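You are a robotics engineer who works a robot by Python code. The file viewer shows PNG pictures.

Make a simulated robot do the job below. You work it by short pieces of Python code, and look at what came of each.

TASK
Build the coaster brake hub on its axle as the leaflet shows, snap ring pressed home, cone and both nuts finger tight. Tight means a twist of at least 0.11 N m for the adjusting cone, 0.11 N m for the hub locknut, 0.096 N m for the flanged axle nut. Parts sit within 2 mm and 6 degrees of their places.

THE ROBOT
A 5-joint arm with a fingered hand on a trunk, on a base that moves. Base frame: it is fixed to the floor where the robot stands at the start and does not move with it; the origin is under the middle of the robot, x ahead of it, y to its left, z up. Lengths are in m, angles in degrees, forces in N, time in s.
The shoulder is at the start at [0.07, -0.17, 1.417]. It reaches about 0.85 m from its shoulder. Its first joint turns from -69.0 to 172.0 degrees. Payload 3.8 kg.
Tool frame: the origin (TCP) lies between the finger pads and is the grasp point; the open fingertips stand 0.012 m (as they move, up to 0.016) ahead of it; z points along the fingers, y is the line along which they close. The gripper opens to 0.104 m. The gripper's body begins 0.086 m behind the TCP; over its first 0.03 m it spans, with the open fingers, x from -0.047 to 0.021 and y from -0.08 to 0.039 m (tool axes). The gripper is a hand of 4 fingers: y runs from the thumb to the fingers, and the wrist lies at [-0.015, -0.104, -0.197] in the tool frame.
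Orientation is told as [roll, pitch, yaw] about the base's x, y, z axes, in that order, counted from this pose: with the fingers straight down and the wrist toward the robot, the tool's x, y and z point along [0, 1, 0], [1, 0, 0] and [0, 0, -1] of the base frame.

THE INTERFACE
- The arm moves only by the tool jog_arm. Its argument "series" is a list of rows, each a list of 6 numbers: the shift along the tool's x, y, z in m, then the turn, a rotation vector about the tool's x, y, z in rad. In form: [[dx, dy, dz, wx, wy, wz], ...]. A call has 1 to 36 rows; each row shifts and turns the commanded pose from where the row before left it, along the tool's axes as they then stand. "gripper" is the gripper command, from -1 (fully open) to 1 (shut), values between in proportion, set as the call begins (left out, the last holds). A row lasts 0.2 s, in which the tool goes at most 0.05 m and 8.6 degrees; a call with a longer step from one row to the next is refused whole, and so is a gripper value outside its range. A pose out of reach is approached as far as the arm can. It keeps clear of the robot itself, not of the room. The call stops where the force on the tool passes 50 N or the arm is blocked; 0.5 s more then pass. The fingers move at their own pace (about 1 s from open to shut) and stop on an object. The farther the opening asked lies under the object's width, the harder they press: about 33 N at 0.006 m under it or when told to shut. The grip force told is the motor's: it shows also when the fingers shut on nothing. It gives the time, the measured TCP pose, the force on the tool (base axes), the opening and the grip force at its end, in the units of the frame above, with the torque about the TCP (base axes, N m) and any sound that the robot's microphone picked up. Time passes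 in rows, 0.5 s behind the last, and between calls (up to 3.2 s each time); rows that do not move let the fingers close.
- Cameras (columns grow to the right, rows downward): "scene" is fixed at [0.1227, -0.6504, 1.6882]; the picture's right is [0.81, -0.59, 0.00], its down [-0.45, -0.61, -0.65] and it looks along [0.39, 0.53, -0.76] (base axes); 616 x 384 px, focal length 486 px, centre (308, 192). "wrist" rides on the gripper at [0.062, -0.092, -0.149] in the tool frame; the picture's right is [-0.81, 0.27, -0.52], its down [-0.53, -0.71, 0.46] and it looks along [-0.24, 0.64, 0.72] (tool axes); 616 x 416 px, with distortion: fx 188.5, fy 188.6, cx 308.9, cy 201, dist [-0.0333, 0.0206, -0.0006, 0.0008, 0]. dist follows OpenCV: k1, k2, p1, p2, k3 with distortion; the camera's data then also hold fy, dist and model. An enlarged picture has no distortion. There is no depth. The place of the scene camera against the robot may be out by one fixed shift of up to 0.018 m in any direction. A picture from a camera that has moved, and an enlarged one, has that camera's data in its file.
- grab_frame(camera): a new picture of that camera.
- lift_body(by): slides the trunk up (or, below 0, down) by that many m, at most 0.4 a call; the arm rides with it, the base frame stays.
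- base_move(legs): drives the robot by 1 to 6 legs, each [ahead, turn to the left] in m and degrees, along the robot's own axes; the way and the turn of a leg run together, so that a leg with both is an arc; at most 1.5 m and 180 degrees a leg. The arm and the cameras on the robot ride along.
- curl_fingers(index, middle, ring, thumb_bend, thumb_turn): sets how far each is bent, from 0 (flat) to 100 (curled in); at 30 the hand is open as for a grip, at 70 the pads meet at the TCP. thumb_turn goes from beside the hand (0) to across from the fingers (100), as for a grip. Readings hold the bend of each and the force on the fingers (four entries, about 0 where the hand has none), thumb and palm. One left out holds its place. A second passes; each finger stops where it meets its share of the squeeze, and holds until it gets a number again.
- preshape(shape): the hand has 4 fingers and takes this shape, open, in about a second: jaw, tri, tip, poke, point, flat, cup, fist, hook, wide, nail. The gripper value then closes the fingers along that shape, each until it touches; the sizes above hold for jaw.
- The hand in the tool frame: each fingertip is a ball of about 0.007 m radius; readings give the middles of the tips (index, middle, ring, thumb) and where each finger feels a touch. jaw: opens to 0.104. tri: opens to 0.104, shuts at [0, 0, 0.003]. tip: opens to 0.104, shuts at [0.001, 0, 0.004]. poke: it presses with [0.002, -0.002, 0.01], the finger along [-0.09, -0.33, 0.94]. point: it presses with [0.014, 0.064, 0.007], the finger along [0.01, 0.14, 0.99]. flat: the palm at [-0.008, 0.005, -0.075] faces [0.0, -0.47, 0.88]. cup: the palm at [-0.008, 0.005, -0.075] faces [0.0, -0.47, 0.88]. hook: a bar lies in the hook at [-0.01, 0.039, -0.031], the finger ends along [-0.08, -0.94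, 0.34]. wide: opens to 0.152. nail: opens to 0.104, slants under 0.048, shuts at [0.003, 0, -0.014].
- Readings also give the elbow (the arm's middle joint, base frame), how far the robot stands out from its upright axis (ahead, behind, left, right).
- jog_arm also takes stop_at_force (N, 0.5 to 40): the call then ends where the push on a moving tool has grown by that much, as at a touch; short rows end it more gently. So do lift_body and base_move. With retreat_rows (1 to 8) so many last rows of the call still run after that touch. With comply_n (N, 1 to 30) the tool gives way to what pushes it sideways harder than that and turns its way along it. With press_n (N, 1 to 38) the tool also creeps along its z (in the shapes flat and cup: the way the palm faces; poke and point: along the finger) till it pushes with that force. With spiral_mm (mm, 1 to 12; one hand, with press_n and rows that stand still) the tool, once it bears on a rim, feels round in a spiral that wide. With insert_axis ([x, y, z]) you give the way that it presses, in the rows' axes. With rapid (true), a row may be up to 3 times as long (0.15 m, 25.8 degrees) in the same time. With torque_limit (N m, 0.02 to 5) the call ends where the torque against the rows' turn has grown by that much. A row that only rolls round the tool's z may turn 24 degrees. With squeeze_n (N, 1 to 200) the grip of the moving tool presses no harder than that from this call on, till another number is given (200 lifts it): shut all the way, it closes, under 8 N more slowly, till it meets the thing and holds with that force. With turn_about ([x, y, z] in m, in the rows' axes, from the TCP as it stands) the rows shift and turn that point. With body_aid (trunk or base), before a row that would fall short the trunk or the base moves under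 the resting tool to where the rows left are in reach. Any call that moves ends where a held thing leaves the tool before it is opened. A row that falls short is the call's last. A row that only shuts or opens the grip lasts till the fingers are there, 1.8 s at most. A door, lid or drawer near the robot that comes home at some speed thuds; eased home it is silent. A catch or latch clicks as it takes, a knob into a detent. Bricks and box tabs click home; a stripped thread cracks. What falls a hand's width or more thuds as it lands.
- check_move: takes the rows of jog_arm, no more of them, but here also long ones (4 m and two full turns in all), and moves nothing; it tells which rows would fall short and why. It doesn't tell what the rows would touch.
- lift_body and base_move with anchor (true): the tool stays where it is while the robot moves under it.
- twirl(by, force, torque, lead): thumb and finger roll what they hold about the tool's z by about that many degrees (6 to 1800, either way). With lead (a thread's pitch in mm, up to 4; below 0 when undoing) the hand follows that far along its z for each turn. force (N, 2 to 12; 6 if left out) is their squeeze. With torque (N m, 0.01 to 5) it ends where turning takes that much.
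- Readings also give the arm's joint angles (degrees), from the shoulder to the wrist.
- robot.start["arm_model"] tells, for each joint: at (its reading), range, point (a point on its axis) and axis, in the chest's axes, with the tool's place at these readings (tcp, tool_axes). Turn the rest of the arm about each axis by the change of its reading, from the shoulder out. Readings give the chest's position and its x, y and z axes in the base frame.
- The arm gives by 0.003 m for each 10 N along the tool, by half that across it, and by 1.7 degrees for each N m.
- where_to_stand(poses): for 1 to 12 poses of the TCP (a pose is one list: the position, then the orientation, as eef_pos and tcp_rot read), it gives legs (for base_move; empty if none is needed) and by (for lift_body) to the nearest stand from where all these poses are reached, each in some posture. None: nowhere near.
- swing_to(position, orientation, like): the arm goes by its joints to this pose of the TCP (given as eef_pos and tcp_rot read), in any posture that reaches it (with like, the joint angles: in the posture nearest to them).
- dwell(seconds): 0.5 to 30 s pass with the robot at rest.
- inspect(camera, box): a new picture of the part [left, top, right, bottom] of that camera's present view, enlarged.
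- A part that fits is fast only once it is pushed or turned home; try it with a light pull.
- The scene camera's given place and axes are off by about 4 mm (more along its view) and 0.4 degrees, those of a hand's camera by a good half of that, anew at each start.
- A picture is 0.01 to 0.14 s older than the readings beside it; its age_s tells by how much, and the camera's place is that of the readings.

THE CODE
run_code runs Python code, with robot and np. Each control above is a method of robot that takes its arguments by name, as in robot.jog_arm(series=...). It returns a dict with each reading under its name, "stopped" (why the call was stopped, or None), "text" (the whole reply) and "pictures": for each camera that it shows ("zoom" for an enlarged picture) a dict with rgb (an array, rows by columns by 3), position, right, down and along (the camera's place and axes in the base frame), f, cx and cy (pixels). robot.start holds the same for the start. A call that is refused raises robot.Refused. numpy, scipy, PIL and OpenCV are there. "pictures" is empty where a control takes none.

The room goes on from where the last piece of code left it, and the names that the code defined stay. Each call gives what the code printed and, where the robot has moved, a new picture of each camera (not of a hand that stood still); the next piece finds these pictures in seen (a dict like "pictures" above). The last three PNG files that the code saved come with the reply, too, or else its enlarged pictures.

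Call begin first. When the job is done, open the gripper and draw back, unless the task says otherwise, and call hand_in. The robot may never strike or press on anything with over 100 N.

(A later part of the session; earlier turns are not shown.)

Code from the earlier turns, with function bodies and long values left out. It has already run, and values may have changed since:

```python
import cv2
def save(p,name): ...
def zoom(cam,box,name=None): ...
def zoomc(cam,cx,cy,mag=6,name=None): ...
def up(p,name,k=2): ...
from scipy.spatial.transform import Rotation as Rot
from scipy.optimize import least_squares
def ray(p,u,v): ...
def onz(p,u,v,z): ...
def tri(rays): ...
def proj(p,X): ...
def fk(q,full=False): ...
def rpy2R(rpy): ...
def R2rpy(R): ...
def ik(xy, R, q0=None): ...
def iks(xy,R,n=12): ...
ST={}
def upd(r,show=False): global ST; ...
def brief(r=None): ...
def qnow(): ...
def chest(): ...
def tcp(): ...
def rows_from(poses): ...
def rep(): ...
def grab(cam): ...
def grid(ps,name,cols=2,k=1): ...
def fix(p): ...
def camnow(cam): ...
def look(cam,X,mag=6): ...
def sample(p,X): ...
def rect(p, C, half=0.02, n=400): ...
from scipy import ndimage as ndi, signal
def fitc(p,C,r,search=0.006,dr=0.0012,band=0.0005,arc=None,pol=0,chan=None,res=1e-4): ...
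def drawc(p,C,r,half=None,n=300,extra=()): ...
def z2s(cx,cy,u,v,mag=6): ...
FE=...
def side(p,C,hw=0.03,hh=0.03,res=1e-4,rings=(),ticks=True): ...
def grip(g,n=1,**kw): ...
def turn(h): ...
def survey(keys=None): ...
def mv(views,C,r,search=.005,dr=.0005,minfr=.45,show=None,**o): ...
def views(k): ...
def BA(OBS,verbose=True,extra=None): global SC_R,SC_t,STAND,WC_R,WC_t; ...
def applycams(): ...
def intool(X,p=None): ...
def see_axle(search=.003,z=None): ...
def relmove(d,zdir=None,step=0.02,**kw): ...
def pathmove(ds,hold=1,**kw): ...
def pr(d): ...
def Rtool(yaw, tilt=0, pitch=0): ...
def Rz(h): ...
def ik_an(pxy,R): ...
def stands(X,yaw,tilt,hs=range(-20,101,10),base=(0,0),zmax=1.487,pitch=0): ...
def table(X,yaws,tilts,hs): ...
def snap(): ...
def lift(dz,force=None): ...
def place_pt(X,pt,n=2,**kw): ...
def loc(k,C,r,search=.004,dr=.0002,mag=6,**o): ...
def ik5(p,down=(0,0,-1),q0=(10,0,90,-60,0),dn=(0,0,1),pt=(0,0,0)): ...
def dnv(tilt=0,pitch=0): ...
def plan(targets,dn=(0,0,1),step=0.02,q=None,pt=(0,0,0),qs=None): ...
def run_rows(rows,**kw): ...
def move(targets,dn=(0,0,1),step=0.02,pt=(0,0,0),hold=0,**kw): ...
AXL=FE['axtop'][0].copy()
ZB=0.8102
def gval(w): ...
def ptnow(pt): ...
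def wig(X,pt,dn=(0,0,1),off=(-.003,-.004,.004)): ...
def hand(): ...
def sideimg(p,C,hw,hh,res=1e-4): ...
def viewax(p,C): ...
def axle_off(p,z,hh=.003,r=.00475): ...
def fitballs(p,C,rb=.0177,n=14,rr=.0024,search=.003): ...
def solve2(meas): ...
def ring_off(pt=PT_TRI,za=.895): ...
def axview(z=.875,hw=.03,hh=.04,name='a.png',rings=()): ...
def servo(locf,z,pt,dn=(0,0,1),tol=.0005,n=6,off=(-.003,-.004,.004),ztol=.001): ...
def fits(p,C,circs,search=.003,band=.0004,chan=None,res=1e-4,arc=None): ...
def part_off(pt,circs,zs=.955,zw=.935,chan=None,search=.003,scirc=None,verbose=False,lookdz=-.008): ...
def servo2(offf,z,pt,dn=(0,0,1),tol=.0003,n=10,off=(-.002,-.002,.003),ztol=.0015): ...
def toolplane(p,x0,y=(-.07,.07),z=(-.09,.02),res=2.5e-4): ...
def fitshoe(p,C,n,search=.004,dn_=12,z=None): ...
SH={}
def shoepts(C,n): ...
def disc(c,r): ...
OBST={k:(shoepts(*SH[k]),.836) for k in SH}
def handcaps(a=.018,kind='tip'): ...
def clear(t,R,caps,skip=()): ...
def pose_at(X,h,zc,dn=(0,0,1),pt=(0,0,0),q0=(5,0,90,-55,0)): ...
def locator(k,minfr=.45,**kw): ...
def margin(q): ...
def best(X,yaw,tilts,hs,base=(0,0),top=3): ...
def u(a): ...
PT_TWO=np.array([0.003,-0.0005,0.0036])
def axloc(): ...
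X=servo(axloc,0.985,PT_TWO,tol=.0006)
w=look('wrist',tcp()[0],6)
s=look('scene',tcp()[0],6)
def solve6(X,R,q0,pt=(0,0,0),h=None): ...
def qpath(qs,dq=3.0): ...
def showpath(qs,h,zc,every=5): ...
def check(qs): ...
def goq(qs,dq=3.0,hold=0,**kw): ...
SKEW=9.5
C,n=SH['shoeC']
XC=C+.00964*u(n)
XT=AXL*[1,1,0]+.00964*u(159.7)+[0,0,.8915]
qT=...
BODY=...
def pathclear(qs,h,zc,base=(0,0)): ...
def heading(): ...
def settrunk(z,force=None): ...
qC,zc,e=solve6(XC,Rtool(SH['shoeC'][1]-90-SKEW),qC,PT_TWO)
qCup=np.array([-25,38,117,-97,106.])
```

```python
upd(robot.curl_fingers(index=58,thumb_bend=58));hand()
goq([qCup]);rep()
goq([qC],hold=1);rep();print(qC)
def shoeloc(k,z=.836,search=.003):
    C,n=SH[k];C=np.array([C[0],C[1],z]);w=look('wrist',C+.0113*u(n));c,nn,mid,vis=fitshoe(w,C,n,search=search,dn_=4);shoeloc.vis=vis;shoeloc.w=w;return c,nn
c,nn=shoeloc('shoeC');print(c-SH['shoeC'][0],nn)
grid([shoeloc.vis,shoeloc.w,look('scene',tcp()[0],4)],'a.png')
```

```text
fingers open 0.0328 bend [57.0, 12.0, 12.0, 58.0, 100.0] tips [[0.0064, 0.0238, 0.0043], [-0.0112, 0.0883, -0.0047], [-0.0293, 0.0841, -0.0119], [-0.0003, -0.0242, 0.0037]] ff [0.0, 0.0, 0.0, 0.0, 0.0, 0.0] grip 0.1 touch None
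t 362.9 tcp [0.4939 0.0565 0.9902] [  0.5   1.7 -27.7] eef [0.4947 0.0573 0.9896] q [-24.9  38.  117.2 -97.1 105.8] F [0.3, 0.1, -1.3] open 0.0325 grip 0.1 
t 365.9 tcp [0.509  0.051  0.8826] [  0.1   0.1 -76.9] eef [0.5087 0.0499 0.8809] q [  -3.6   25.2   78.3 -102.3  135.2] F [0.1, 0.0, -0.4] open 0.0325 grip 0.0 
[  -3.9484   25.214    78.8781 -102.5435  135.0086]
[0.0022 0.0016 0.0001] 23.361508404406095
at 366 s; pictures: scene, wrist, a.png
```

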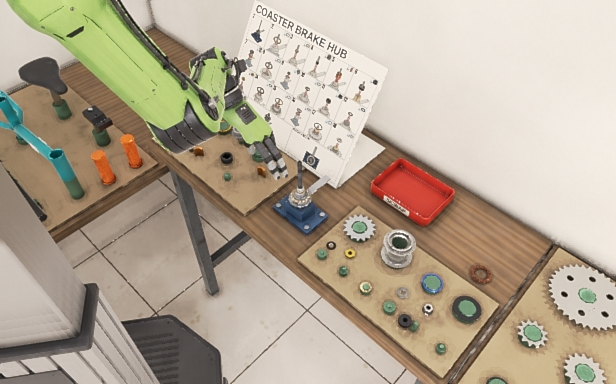

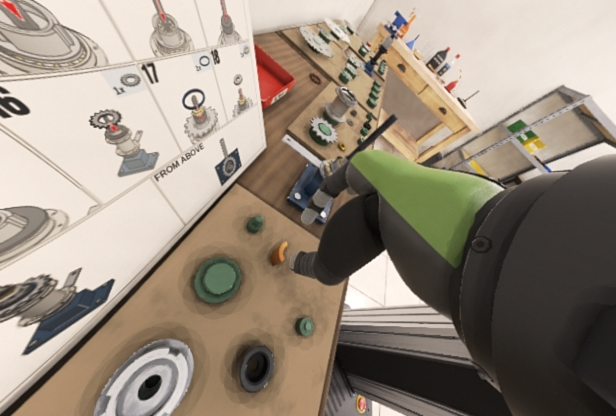

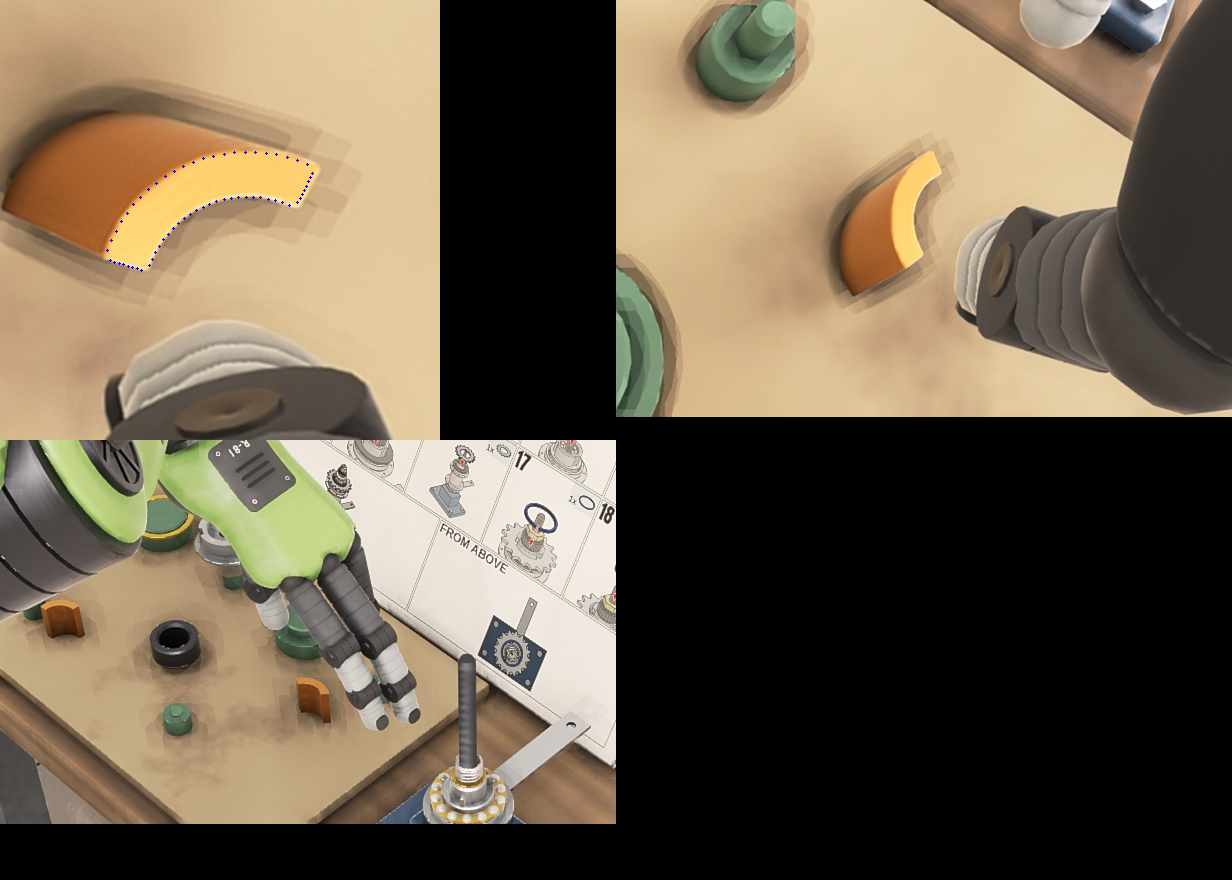

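```python
def localize(keys,extra=()):
    A=np.zeros((3,3));b=np.zeros(3);rr=[]
    obs=list(extra)
    for k in keys:
        C,r,o=FE[k];c,r_,fr,w=loc(k,C,r,search=.005,**o)
        if fr>.5: obs.append((C,c,w['position']))
        else: print('weak',k,fr)
    for C,c,o in obs:
        d=(c-o)/np.linalg.norm(c-o);M=np.eye(3)-np.outer(d,d);A+=M;b+=M@(c-C);rr.append((M,c-C))
    x=np.linalg.solve(A,b);print('seen minus known',(x*1e3).round(2),'res',[round(np.linalg.norm(M@(v-x))*1e3,2) for M,v in rr]);return x
C,n=SH['shoeC']
dl=localize(['ret2','driver'],[(C+.0113*u(n),c+.0113*u(nn),shoeloc.w['position'])])
def goto6(X,R,pt,wq=(.5,.5,-.5,.5,.5),dzmax=.03):
    q,zc,e=solve6(X,R,qnow(),pt);dz=zc-chest()[0][2]
    if e>1e-4 or zc>1.4875 or np.abs(q-qnow()).max()>15: raise RuntimeError('goto6 %s %s %s'%(q,zc,e))
    if dz>.0003: lift(dz)
    goq([q+np.array(wq),q],dq=1.5,hold=1)
    if dz<-.0003: lift(dz,2.5 if dz<-.003 else None)
    return dz
def shoetarget(k,zp,o=0.,mode='P',ztop=.836):
    c,nn=shoeloc(k,ztop,search=.004);X=c+(.00964+o)*u(nn);X[2]=zp
    return X,(nn-90-SKEW if mode=='P' else nn+90)
def yawnow(): R=tcp()[1];return np.degrees(np.arctan2(R[1,1],R[0,1]))
for zp in (.856,.848):
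    X,yw=shoetarget('shoeC',zp,ztop=.836+dl[2]);print('err',((X-ptnow(PT_TWO))*1e3).round(2),round(yw-yawnow(),2))
    print('dz',goto6(X,Rtool(yw),PT_TWO));rep()
X,yw=shoetarget('shoeC',zp,ztop=.836+dl[2]);print('err',((X-ptnow(PT_TWO))*1e3).round(2),round(yw-yawnow(),2))
grid([shoeloc.vis,shoeloc.w],'a.png')
```

```text
seen minus known [ 2.31  1.56 -0.22] res [np.float64(0.2), np.float64(0.24), np.float64(0.11)]
err [  0.09   1.74 -22.98] 0.74
dz -0.029169245033639157
t 369.2 tcp [0.5094 0.0508 0.861 ] [ -0.1  -0.  -75.9] eef [0.5088 0.0525 0.8605] q [  -4.1   25.5   80.2 -103.5  134.4] F [0.2, -0.6, 0.4] open 0.0325 grip 0.1 
err [-0.05 -0.38 -9.4 ] 0.0
dz -0.009195052074653098
t 371.4 tcp [0.5088 0.0512 0.8514] [ -0.1  -0.  -75.9] eef [0.5084 0.0518 0.8514] q [  -4.1   25.5   80.1 -103.4  134.4] F [-0.5, -0.3, -0.1] open 0.0325 grip 0.0 
err [0.42 0.64 0.18] -0.16
at 371 s; pictures: scene, wrist, a.png
```

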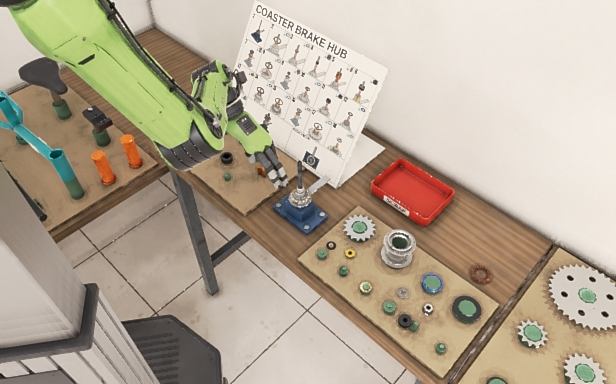

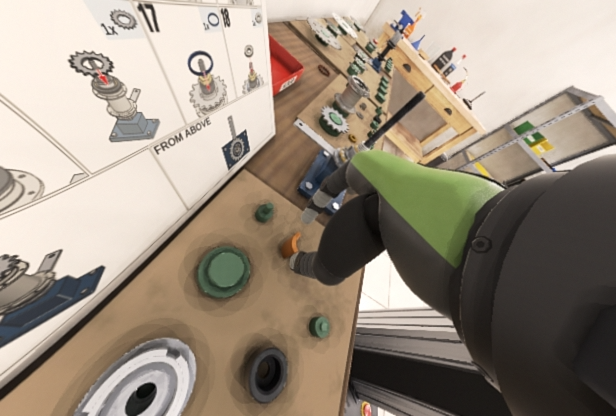

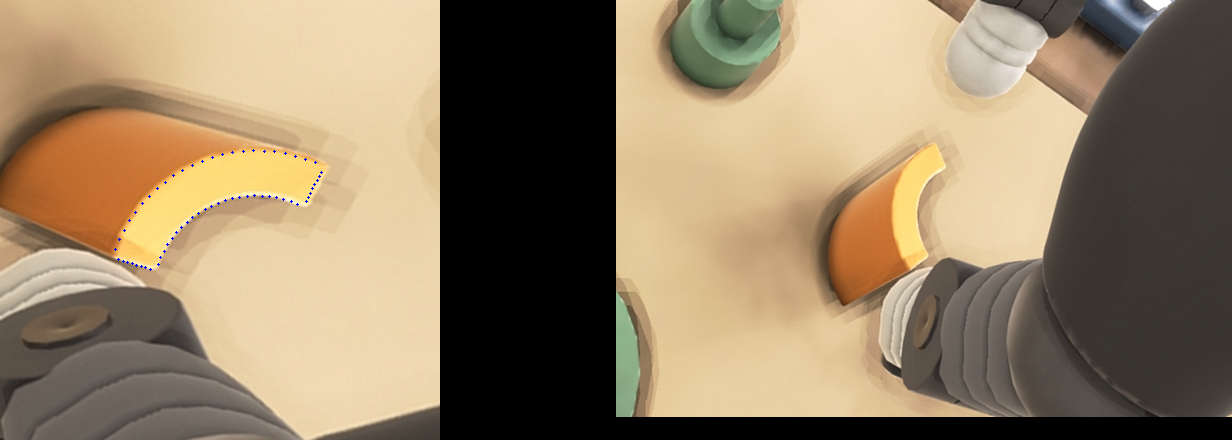

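```python
import inspect as _i
def fitshoe(p,C,n,search=.004,dn_=4,ha=50.8):
    from scipy.optimize import minimize
    ro,ri,ha=.015,.0105,np.radians(ha)
    a=np.linspace(-ha*.93,ha*.93,24);r=np.linspace(ri+.0006,ro-.0006,8)
    Q=np.vstack([np.c_[ro*np.cos(a),ro*np.sin(a)],np.c_[ri*np.cos(a),ri*np.sin(a)],np.c_[r*np.cos(ha),r*np.sin(ha)],np.c_[r*np.cos(ha),-r*np.sin(ha)]])
    N=np.vstack([np.c_[np.cos(a),np.sin(a)],-np.c_[np.cos(a),np.sin(a)],np.tile([-np.sin(ha),np.cos(ha)],(8,1)),np.tile([-np.sin(ha),-np.cos(ha)],(8,1))])
    M0=np.array([.0113,0]);C=np.array(C,float);Cm=C+.0113*u(n)
    half=.022;res=1e-4;im0=rect(p,Cm,half,440)
    f=im0.astype(np.float32);orange=np.clip(((f[...,0]-f[...,2])/(f[...,0]+f[...,2]+20)-.15)/.1,0,1)
    om=ndi.gaussian_filter(orange,1.5)
    def mk(sig):
        im=ndi.gaussian_filter(f,(sig,sig,0));return -np.gradient(im,axis=0),-np.gradient(im,axis=1)
    def sc(x,gx,gy):
        t=np.radians(x[2]);Rm=np.array([[np.cos(t),-np.sin(t)],[np.sin(t),np.cos(t)]]);q=(Q-M0)@Rm.T+np.array(x[:2])*1e-3;nn=N@Rm.T
        I=(half-q[:,0])/res-.5;J=(half-q[:,1])/res-.5
        g=np.stack([ndi.map_coordinates(gx[...,c],[I,J],order=1)*nn[:,0]+ndi.map_coordinates(gy[...,c],[I,J],order=1)*nn[:,1] for c in range(3)],1)
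        qi=q-.0009*nn;wgt=ndi.map_coordinates(om,[(half-qi[:,0])/res-.5,(half-qi[:,1])/res-.5],order=1)
        return (np.sqrt(np.linalg.norm(g,axis=1))*wgt).mean()
    g3=mk(3.5);g1=mk(1.5);s_=np.arange(-search,search+1e-9,.0005)*1e3
    x=max(((a_,v,t) for a_ in s_ for v in s_ for t in np.arange(n-dn_,n+dn_+.1,4)),key=lambda x:sc(x,*g3))
    for g in (g3,g1): x=minimize(lambda x:-sc(x,*g),x,method='Nelder-Mead',options=dict(xatol=.01,initial_simplex=np.array(x)+np.r_[np.zeros((1,3)),np.diag([.2,.2,1.5])])).x
    t=np.radians(x[2]);Rm=np.array([[np.cos(t),-np.sin(t)],[np.sin(t),np.cos(t)]]);vis=im0.copy()
    for q in (Q-M0)@Rm.T+x[:2]*1e-3: cv2.circle(vis,(int((half-q[1])/res),int((half-q[0])/res)),1,(0,0,255),-1)
    mid=Cm+[x[0]*1e-3,x[1]*1e-3,0];fitshoe.score=sc(x,*g1)
    return mid-.0113*u(x[2]),x[2],mid,vis
def shoeerr(k,zp,pt,o=0,mode='P'):
    X,yw=shoetarget(k,zp,o,mode);e=X-ptnow(pt);print('err world',(e*1e3).round(2),'tool',(tcp()[1].T@e*1e3).round(2),'yaw',round(yw-yawnow(),2),'score',round(fitshoe.score,2));return X,e
X,e=shoeerr('shoeC',.831,PT_TWO)
lift(e[2],2);rep()
for i in range(4):
    X,e=shoeerr('shoeC',.831,PT_TWO)
    if np.hypot(*e[:2])<.0005: break
    wig(ptnow(PT_TWO)+e*.7,PT_TWO,off=(.0012,.0012,.003))
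rep();grid([shoeloc.vis,shoeloc.w],'a.png')
```

```text
err world [  0.53   0.61 -16.82] tool [ 0.67 -0.47 16.82] yaw -1.05 score 4.36
t 373.0 tcp [0.5081 0.051  0.8358] [  0.    0.1 -75.9] eef [0.5089 0.0506 0.8351] q [  -4.1   25.5   80.3 -103.5  134.4] F [0.3, -0.2, 0.4] open 0.0325 grip 0.0 
err world [ 0.12 -0.26 -1.21] tool [0.06 0.29 1.21] yaw -0.91 score 3.74
t 373.0 tcp [0.5081 0.051  0.8358] [  0.    0.1 -75.9] eef [0.5089 0.0506 0.8351] q [  -4.1   25.5   80.3 -103.5  134.4] F [0.3, -0.2, 0.4] open 0.0325 grip 0.0
at 373 s; pictures: scene, wrist, a.png
```

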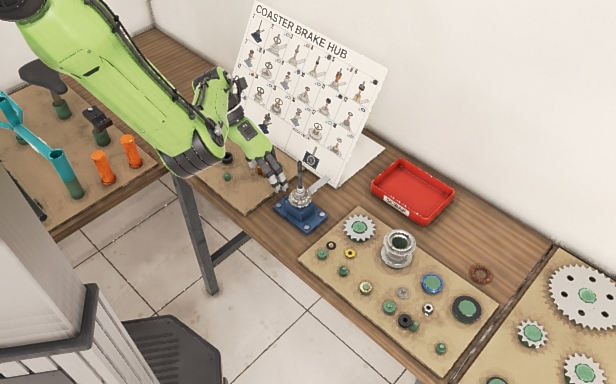

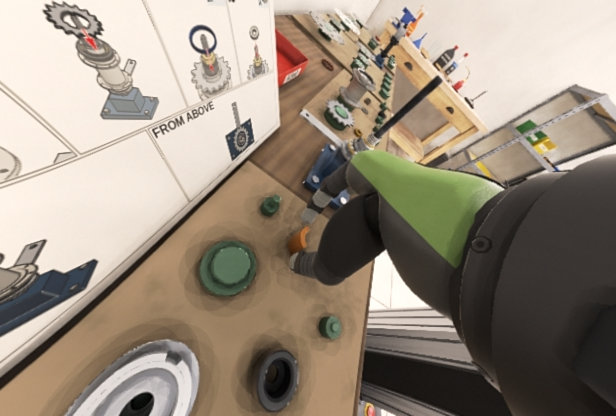

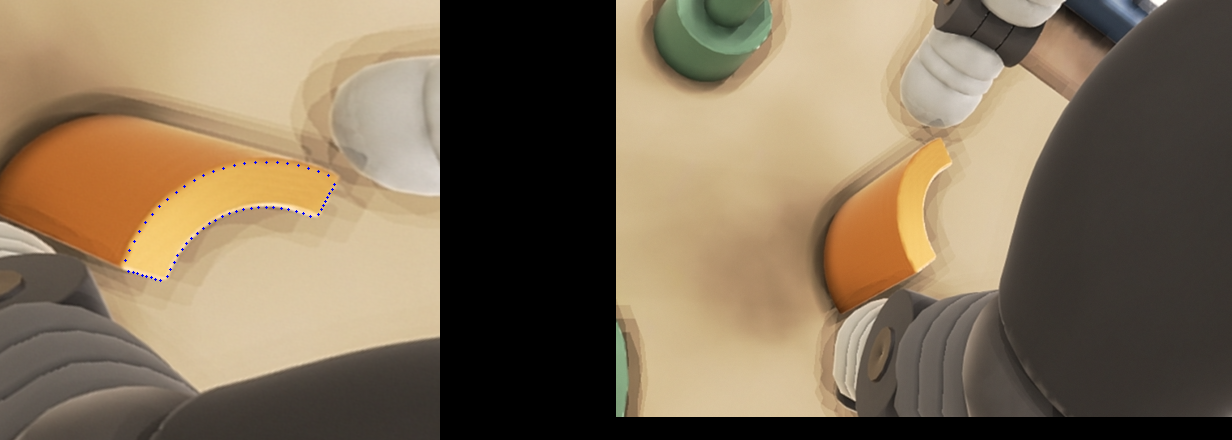

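```python
upd(robot.curl_fingers(index=60,thumb_bend=60));hand();shoeerr('shoeC',.831,PT_TWO);w0=shoeloc.w
for i in range(2):
    upd(robot.curl_fingers(index=66,thumb_bend=66));hand()
shoeerr('shoeC',.831,PT_TWO);rep()
grid([w0,shoeloc.w,shoeloc.vis],'a.png')
```

```text
fingers open 0.0259 bend [60.0, 12.0, 12.0, 62.0, 100.0] tips [[0.0063, 0.0208, 0.0047], [-0.0112, 0.0883, -0.0047], [-0.0293, 0.0841, -0.0119], [-0.0005, -0.0206, 0.0028]] ff [0.1, 0.0, 0.0, 0.0, 0.1, 0.0] grip 0.1 touch None
err world [ 0.37  0.11 -0.93] tool [ 0.39 -0.01  0.93] yaw 1.3 score 3.72
fingers open 0.0205 bend [60.0, 12.0, 12.0, 66.0, 100.0] tips [[0.0072, 0.0203, 0.0044], [-0.0112, 0.0883, -0.0047], [-0.0293, 0.0841, -0.0119], [0.0003, -0.0146, 0.0033]] ff [1.7, 0.0, 0.1, 0.1, 1.9, 0.0] grip 1.6 touch [[0.004, 0.0167, 0.0043], None, None, [0.002, -0.0078, 0.0029]]
fingers open 0.0138 bend [63.0, 12.0, 12.0, 66.0, 100.0] tips [[0.0071, 0.0161, 0.0044], [-0.0112, 0.0883, -0.0047], [-0.0293, 0.0841, -0.0119], [-0.0004, -0.012, 0.0032]] ff [0.2, 0.0, 0.1, 0.0, 0.2, 0.0] grip 0.0 touch None
err world [-0.07  1.82 -0.93] tool [ 0.38 -1.78  0.94] yaw -3.24 score 1.79
t 376.8 tcp [0.5081 0.0508 0.8355] [  0.    0.1 -75.9] eef [0.5089 0.0503 0.8349] q [  -4.1   25.5   80.2 -103.4  134.4] F [0.0, 0.31, -0.2] open 0.0138 grip 0.0
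at 377 s; pictures: scene, wrist, a.png
```

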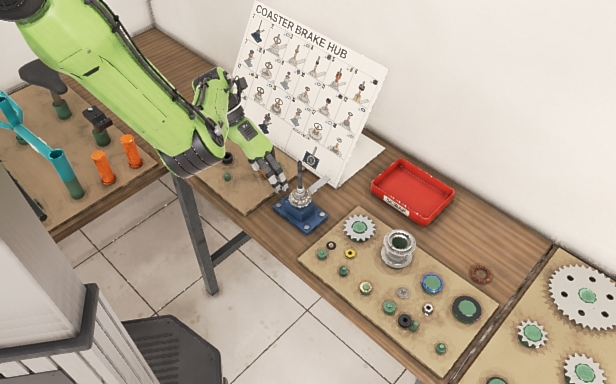

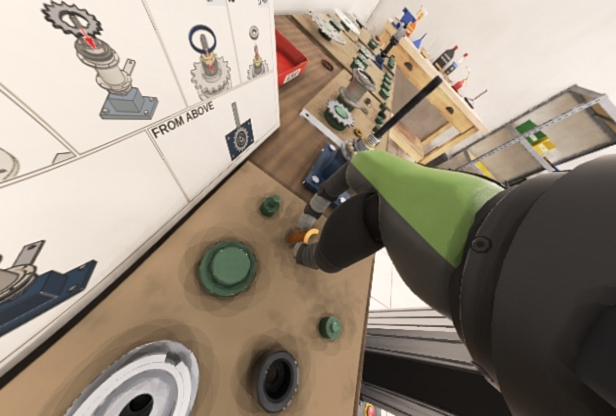

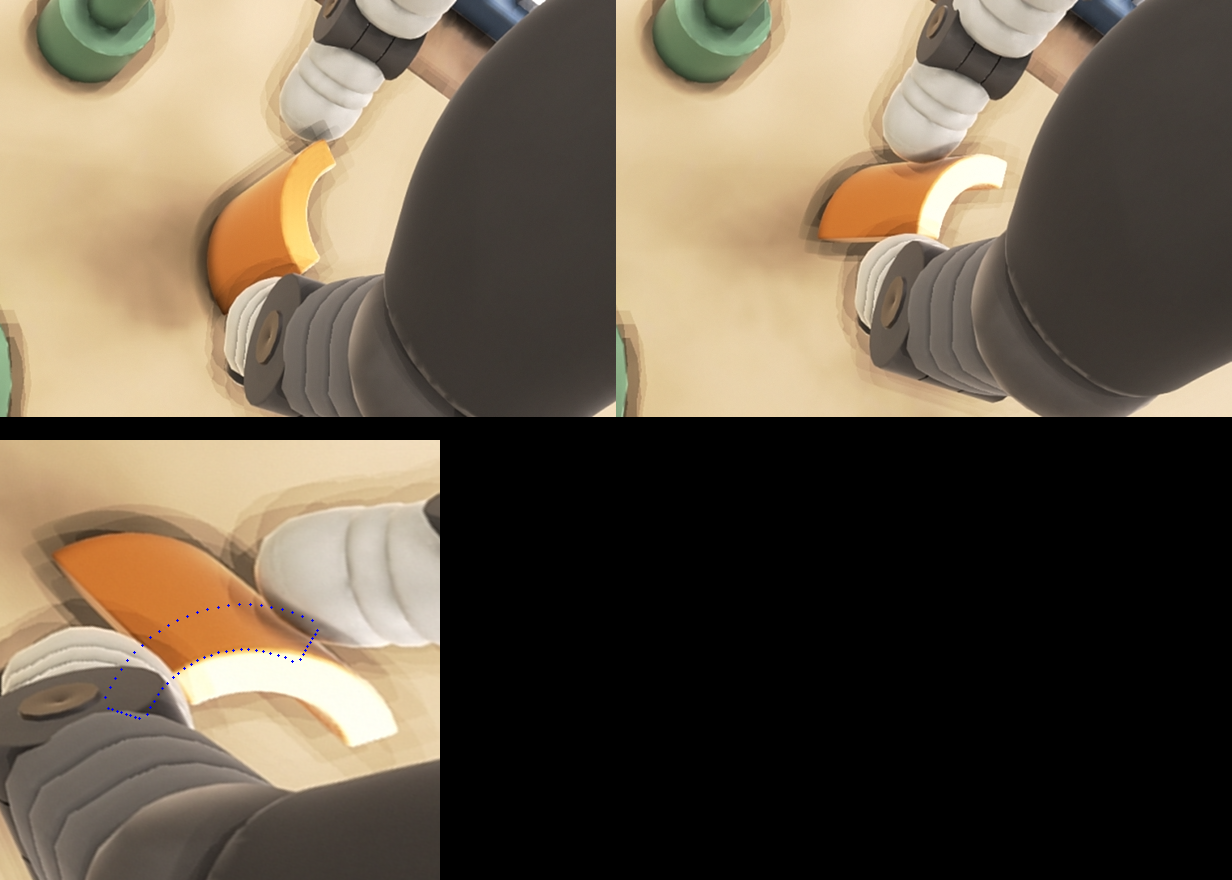

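```python
t=tcp()[0]
s=look('scene',t-[0,0,.01],6);w=look('wrist',t-[0,0,.01],6)
up(s,'a.png');up(w,'b.png');hand()
def shoemodel(ha=50.8):
    a=np.radians(np.linspace(-ha,ha,15));L=[]
    for z in(0,.026):
        O=np.c_[.015*np.cos(a),.015*np.sin(a),0*a+z];I=np.c_[.0105*np.cos(a),.0105*np.sin(a),0*a+z];L.append(np.vstack([O,I[::-1],O[:1]]))
    for i in(0,14,15,29): L.append(np.array([L[0][i],L[1][i]]))
    return L
print(s['position'],w['position'])
```

```text
fingers open 0.0138 bend [63.0, 12.0, 12.0, 66.0, 100.0] tips [[0.0071, 0.0161, 0.0044], [-0.0112, 0.0883, -0.0047], [-0.0293, 0.0841, -0.0119], [-0.0004, -0.012, 0.0032]] ff [0.2, 0.0, 0.1, 0.0, 0.2, 0.0] grip 0.0 touch None
[ 0.1229 -0.6518  1.6778] [0.5463 0.1535 0.9815]
at 377 s; pictures: a.png, b.png
```

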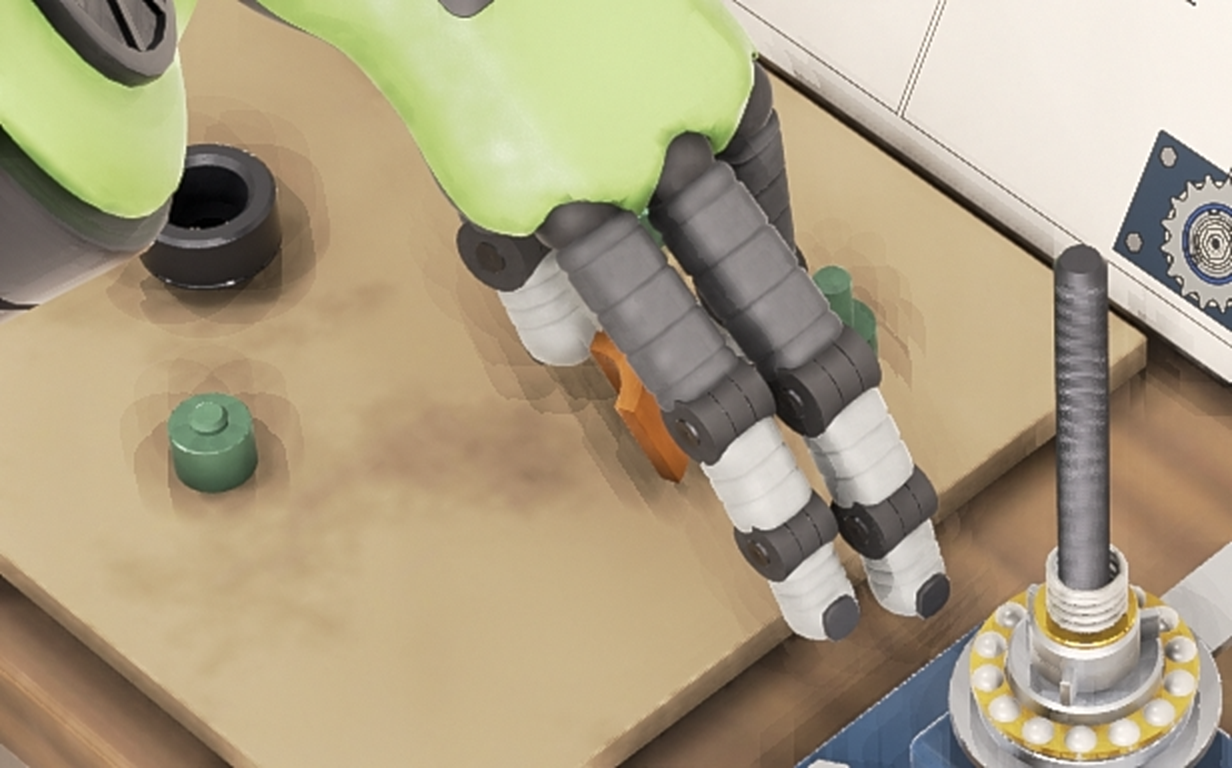

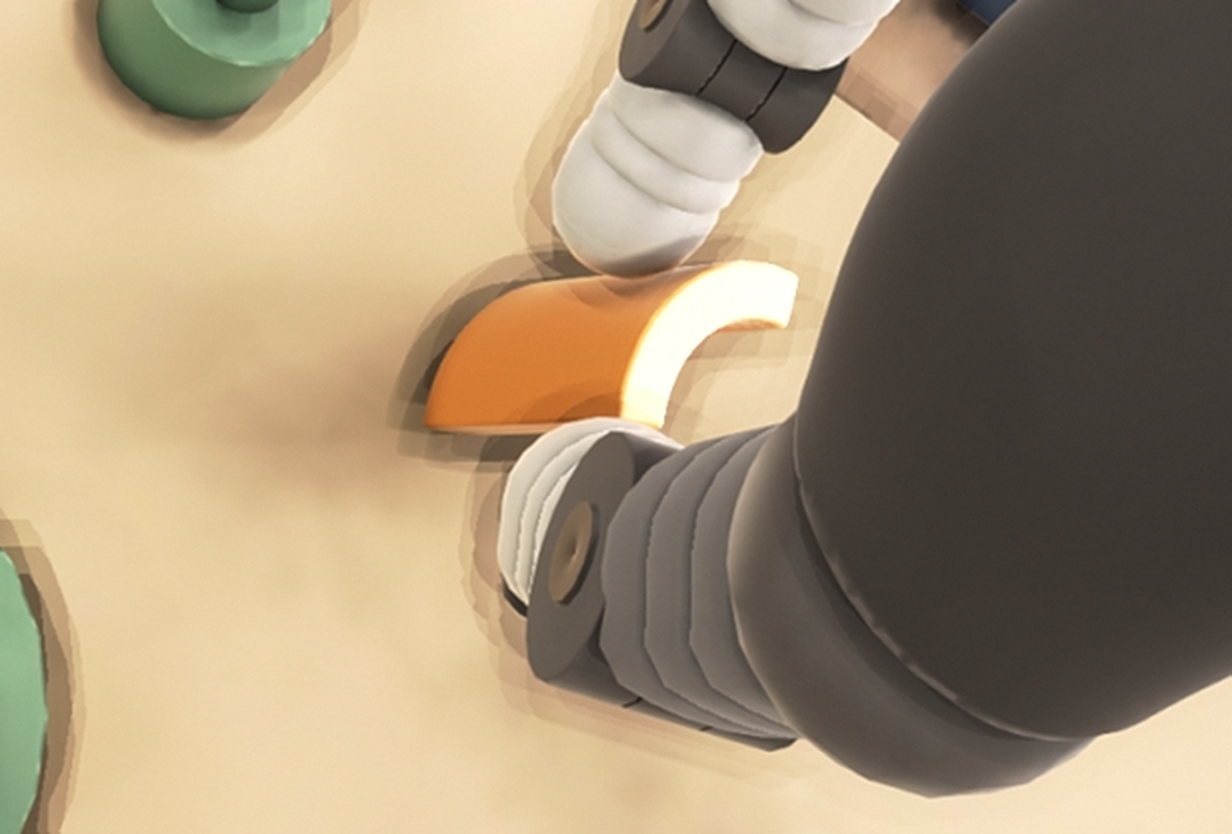

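```python
def SP(r,a,z): return np.array([r*np.cos(np.radians(a)),r*np.sin(np.radians(a)),z])
def fitpose(obs,x0):
    def f(x):
        R=Rot.from_rotvec(x[3:]).as_matrix();return np.concatenate([proj(p,x[:3]+R@M+d)[0]-np.array(uv)/2 for p,d,M,uv in obs])
    r=least_squares(f,x0,loss='soft_l1',x_scale=[.001]*3+[.05]*3);return r.x,r.fun
dl=localize(['ret2','driver']);dl[2]=0;dl[:2]=[.0018,.0014];Z3=np.zeros(3)
obs=[(w,dl,SP(.015,-50.8,.026),(798,275)),(w,dl,SP(.0105,-50.8,.026),(787,327)),(w,dl,SP(.015,50.8,.026),(622,415)),(w,dl,SP(.015,50.8,0),(426,427)),
(s,Z3,SP(.0105,-50.8,.026),(617,407)),(s,Z3,SP(.015,-50.8,.026),(633,413)),(s,Z3,SP(.0105,-50.8,0),(664,478)),(s,Z3,SP(.015,-50.8,0),(681,481)),(s,Z3,SP(.0105,50.8,.026),(590,348))]
x,res=fitpose(obs,np.r_[SH['shoeC'][0][:2],ZB,0,0,0.1]);R=Rot.from_rotvec(x[3:]).as_matrix();print(x,res.round(1))
print('up',R[:,2],'lean',np.degrees(np.arccos(R[2,2])),'normal',R[:,0],np.degrees(np.arctan2(R[1,0],R[0,0])))
for nm,M in (('in thumb',SP(.0105,50.8,0)),('out thumb',SP(.015,50.8,0)),('in idx',SP(.0105,-50.8,0)),('out idx',SP(.015,-50.8,0)),('com',np.array([.0113,0,.013])),('top in thumb',SP(.0105,50.8,.026)),('top out idx',SP(.015,-50.8,.026))): print(nm,x[:3]+R@M)
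t,Rt=tcp();print('index',t+Rt@ST['fingertips'][0]-dl,'thumb',t+Rt@ST['fingertips'][3]-dl)
def drawshoe(p,x,d):
    im=np.asarray(p['rgb']).astype(np.uint8).copy();R=Rot.from_rotvec(x[3:]).as_matrix()
    for L in shoemodel(): cv2.polylines(im,[proj(p,x[:3]+L@R.T+d).astype(np.int32)],False,(0,0,255),1)
    return im
grid([drawshoe(w,x,dl),drawshoe(s,x,Z3)],'a.png')
```

```text
seen minus known [1.54 0.29 0.16] res [np.float64(0.14), np.float64(0.14)]
[ 0.5046  0.0459  0.809  -0.026  -0.3137 -0.2578] [ 0.5  0.4  0.3 -0.7  0.2  0.4 -2.1 -0.1 -0.1 -0.5  1.1 -0.7 -0.6  0.  -0.   1.4  0.6  0.5]
up [-0.3018  0.0652  0.9511] lean 17.987351585800763 normal [ 0.9187 -0.2468  0.3085] -15.035402510864731
in thumb [0.5127 0.0521 0.8112]
out thumb [0.5162 0.0548 0.8121]
in idx [0.5086 0.0364 0.8109]
out idx [0.5103 0.0323 0.8118]
com [0.511  0.0439 0.8249]
top in thumb [0.5049 0.0538 0.8359]
top out idx [0.5025 0.034  0.8365]
index [0.5172 0.0355 0.8311] thumb [0.503  0.0609 0.8323]
at 377 s; pictures: a.png
```

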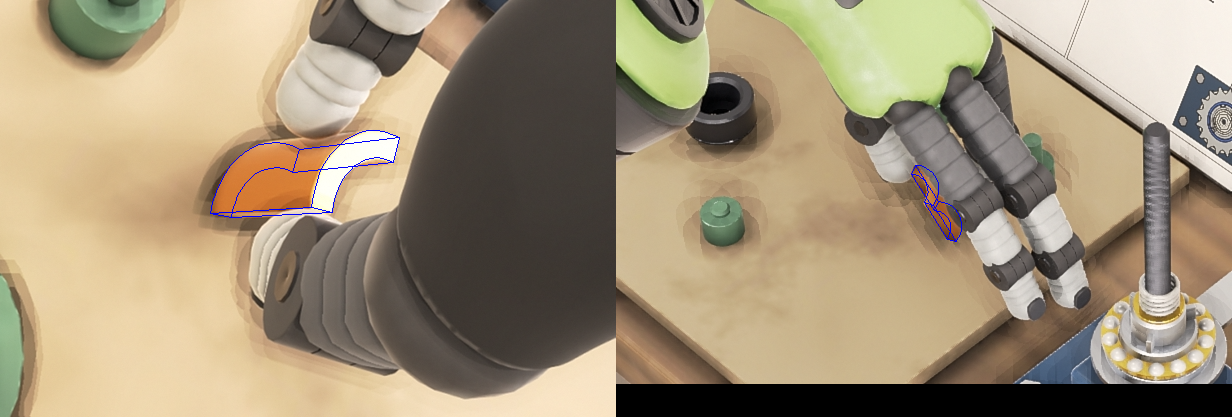

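```python
def jogw(d,n=1,hold=0,**kw):
    "small straight shift in world axes along the reachable set"
    p0=ptnow(PT_TWO);return move([p0+np.array(d)],None,pt=PT_TWO,step=np.linalg.norm(d)/n+1e-9,hold=hold,**kw)
jogw(.0035*u(-5),5,hold=1);rep();hand()
t=tcp()[0];s=look('scene',t-[0,0,.01],6);w=look('wrist',t-[0,0,.01],6)
grid([drawshoe(w,x,dl),drawshoe(s,x,Z3)],'a.png')
```

```text
t 378.1 tcp [0.5115 0.0495 0.8355] [ -0.   -0.1 -75.5] eef [0.5116 0.051  0.8342] q [  -4.    25.8   79.8 -103.   133.9] F [0.7, -1.3, 0.1] open 0.0113 grip 0.2 
fingers open 0.0113 bend [65.0, 12.0, 12.0, 66.0, 100.0] tips [[0.007, 0.0125, 0.0041], [-0.0112, 0.0883, -0.0047], [-0.0293, 0.0841, -0.0119], [-0.0004, -0.012, 0.0032]] ff [0.1, 0.1, 0.1, 0.0, 0.1, 0.0] grip 0.2 touch None
at 378 s; pictures: scene, wrist, a.png
```

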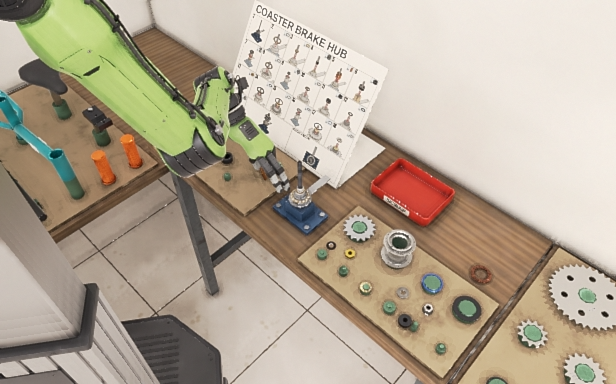

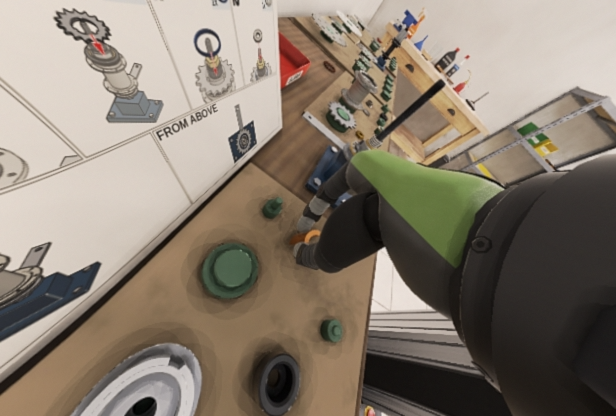

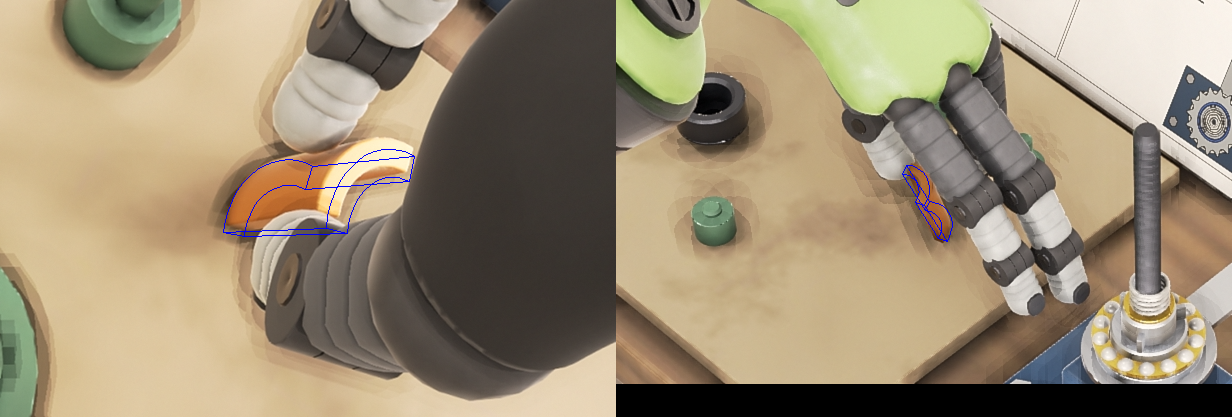

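```python
upd(robot.curl_fingers(thumb_bend=58));hand()
t=tcp()[0];w1=look('wrist',t-[0,0,.01],6)
jogw(.007*u(-10),10,hold=1);rep();hand()
t=tcp()[0];s=look('scene',t-[0,0,.01],6);w=look('wrist',t-[0,0,.01],6)
grid([drawshoe(w1,x,dl),drawshoe(w,x,dl),drawshoe(s,x,Z3)],'a.png')
```

```text
fingers open 0.0215 bend [65.0, 12.0, 12.0, 58.0, 100.0] tips [[0.007, 0.0125, 0.0041], [-0.0112, 0.0883, -0.0047], [-0.0293, 0.0841, -0.0119], [-0.0002, -0.023, 0.0031]] ff [0.0, 0.1, 0.0, 0.0, 0.0, 0.1] grip 0.0 touch None
t 381.7 tcp [0.5187 0.048  0.8357] [ -0.   -0.2 -74.4] eef [0.5194 0.0494 0.8349] q [  -3.7   26.4   79.  -102.1  132.7] F [0.4, 0.3, -0.6] open 0.0234 grip 0.1 
fingers open 0.0234 bend [65.0, 12.0, 12.0, 58.0, 100.0] tips [[0.007, 0.0125, 0.0041], [-0.0112, 0.0883, -0.0047], [-0.0293, 0.0841, -0.0119], [-0.0001, -0.0248, 0.0036]] ff [0.0, 0.1, 0.0, 0.1, 0.1, 0.1] grip 0.1 touch None
at 382 s; pictures: scene, wrist, a.png
```

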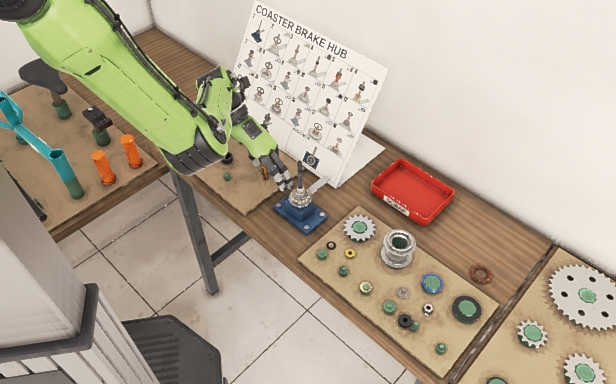

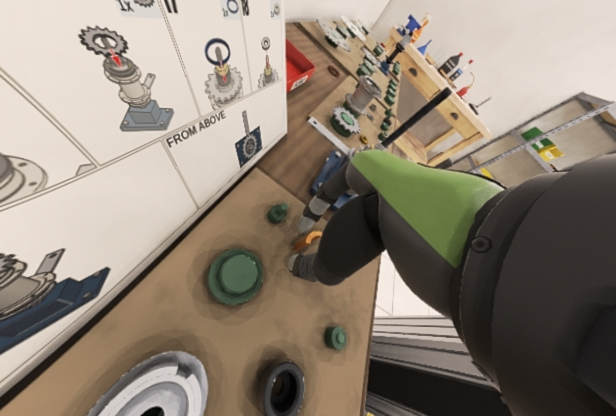

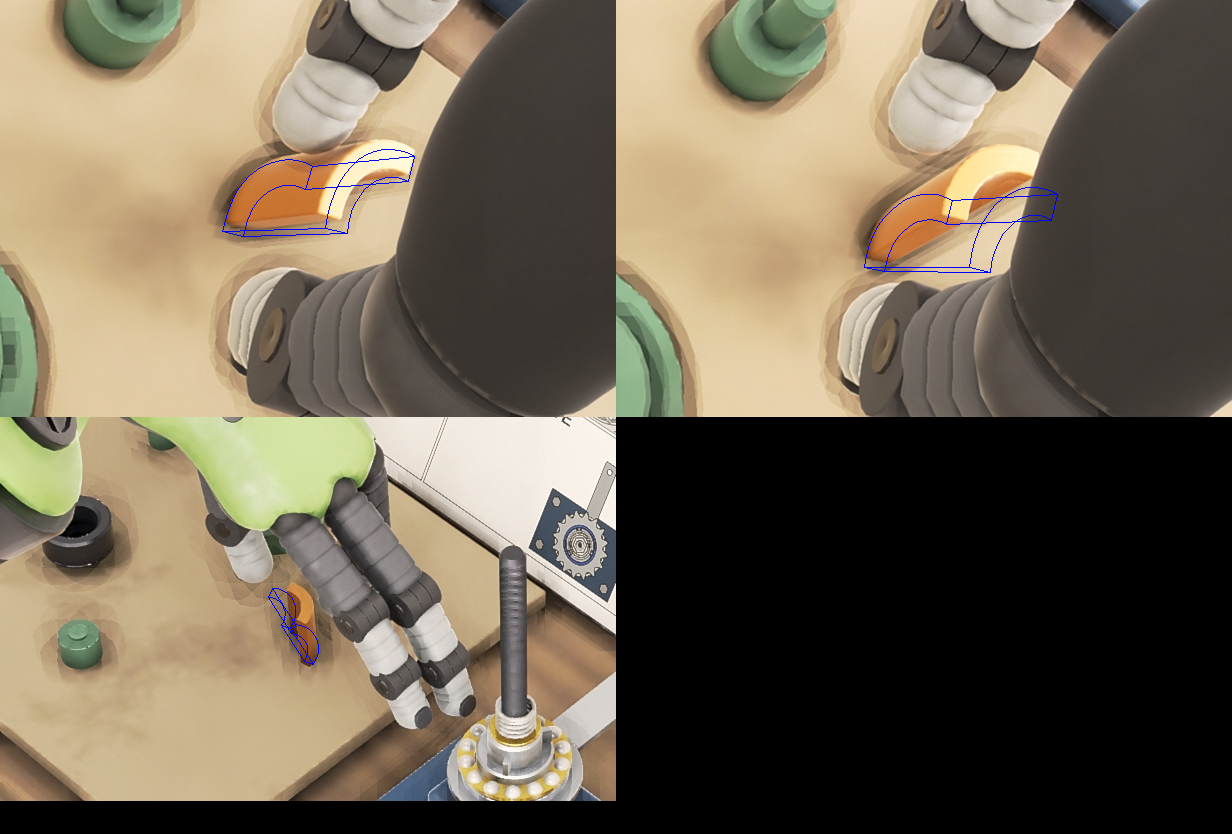

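```python
lift(0.045);rep()
dl=localize(['ret2','driver'])
n0=-18;C0=np.array([0.5106+.0005,0.0445,.836])-.00665*u(n0)
w=look('wrist',C0+dl);c,nn,mid,vis=fitshoe(w,C0+dl*[1,1,0],n0,dn_=12);print(c-dl,nn,fitshoe.score)
SH['shoeC']=((c-dl)*[1,1,0]+[0,0,.836],nn);OBST['shoeC']=(shoepts(*SH['shoeC']),.836);OBST.pop('spring',None)
grid([vis,w],'a.png')
PT_NL=np.array([0.002,-0.0012,-0.007])
XT=AXL*[1,1,0]+.00964*u(159.7)+[0,0,.897]
res=[]
for bx in (0,-.05,-.1,-.15):
    for by in (-.05,0,.05):
        for h in range(30,71,2):
            q,zc,e=solve6(XT-[bx,by,0],Rtool(-110.3),[5,22,70,-105,155],PT_NL,h)
            if e<1e-5 and zc<1.465: res.append((round(margin(q),1),bx,by,h,round(zc,3),q.round().astype(int).tolist()))
res.sort(reverse=True)
for r in res[:14]: print(r)
```

```text
t 382.8 tcp [0.5182 0.0511 0.8797] [ -0.   -0.2 -74.4] eef [0.5186 0.0505 0.8802] q [  -3.7   26.4   79.4 -102.5  132.7] F [0.6, -0.2, -0.3] open 0.0234 grip 0.0 
seen minus known [ 1.55  1.75 -0.79] res [np.float64(0.12), np.float64(0.12)]
[0.5036 0.0471 0.8368] -18.17244495566443 3.1416808514300536
(21.7, -0.15, 0.05, 46, np.float64(1.439), [34, 34, 24, -88, 129])
(21.5, -0.15, 0, 48, np.float64(1.43), [34, 33, 28, -94, 132])
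(20.5, -0.15, -0.05, 52, np.float64(1.432), [37, 32, 23, -93, 135])
(19.9, -0.15, 0.05, 44, np.float64(1.421), [32, 34, 33, -95, 128])
(16.9, -0.1, -0.05, 48, np.float64(1.465), [27, 26, 38, -98, 139])
(16.7, -0.15, 0, 50, np.float64(1.444), [37, 34, 19, -87, 132])
(15.4, -0.15, -0.05, 50, np.float64(1.413), [35, 32, 32, -100, 135])
(14.9, -0.1, 0, 44, np.float64(1.456), [24, 27, 45, -100, 136])
(13.8, -0.15, 0, 46, np.float64(1.406), [32, 32, 38, -101, 131])
(13.3, -0.15, 0.05, 48, np.float64(1.449), [36, 36, 15, -83, 129])
(13.1, -0.1, 0.05, 40, np.float64(1.441), [22, 29, 50, -102, 132])
(12.0, -0.15, -0.05, 54, np.float64(1.441), [40, 34, 14, -87, 135])
(11.5, -0.15, 0.05, 42, np.float64(1.39), [30, 34, 44, -103, 127])
(8.7, -0.05, 0.05, 38, np.float64(1.456), [14, 26, 63, -106, 135])
at 383 s; pictures: scene, wrist, a.png
```

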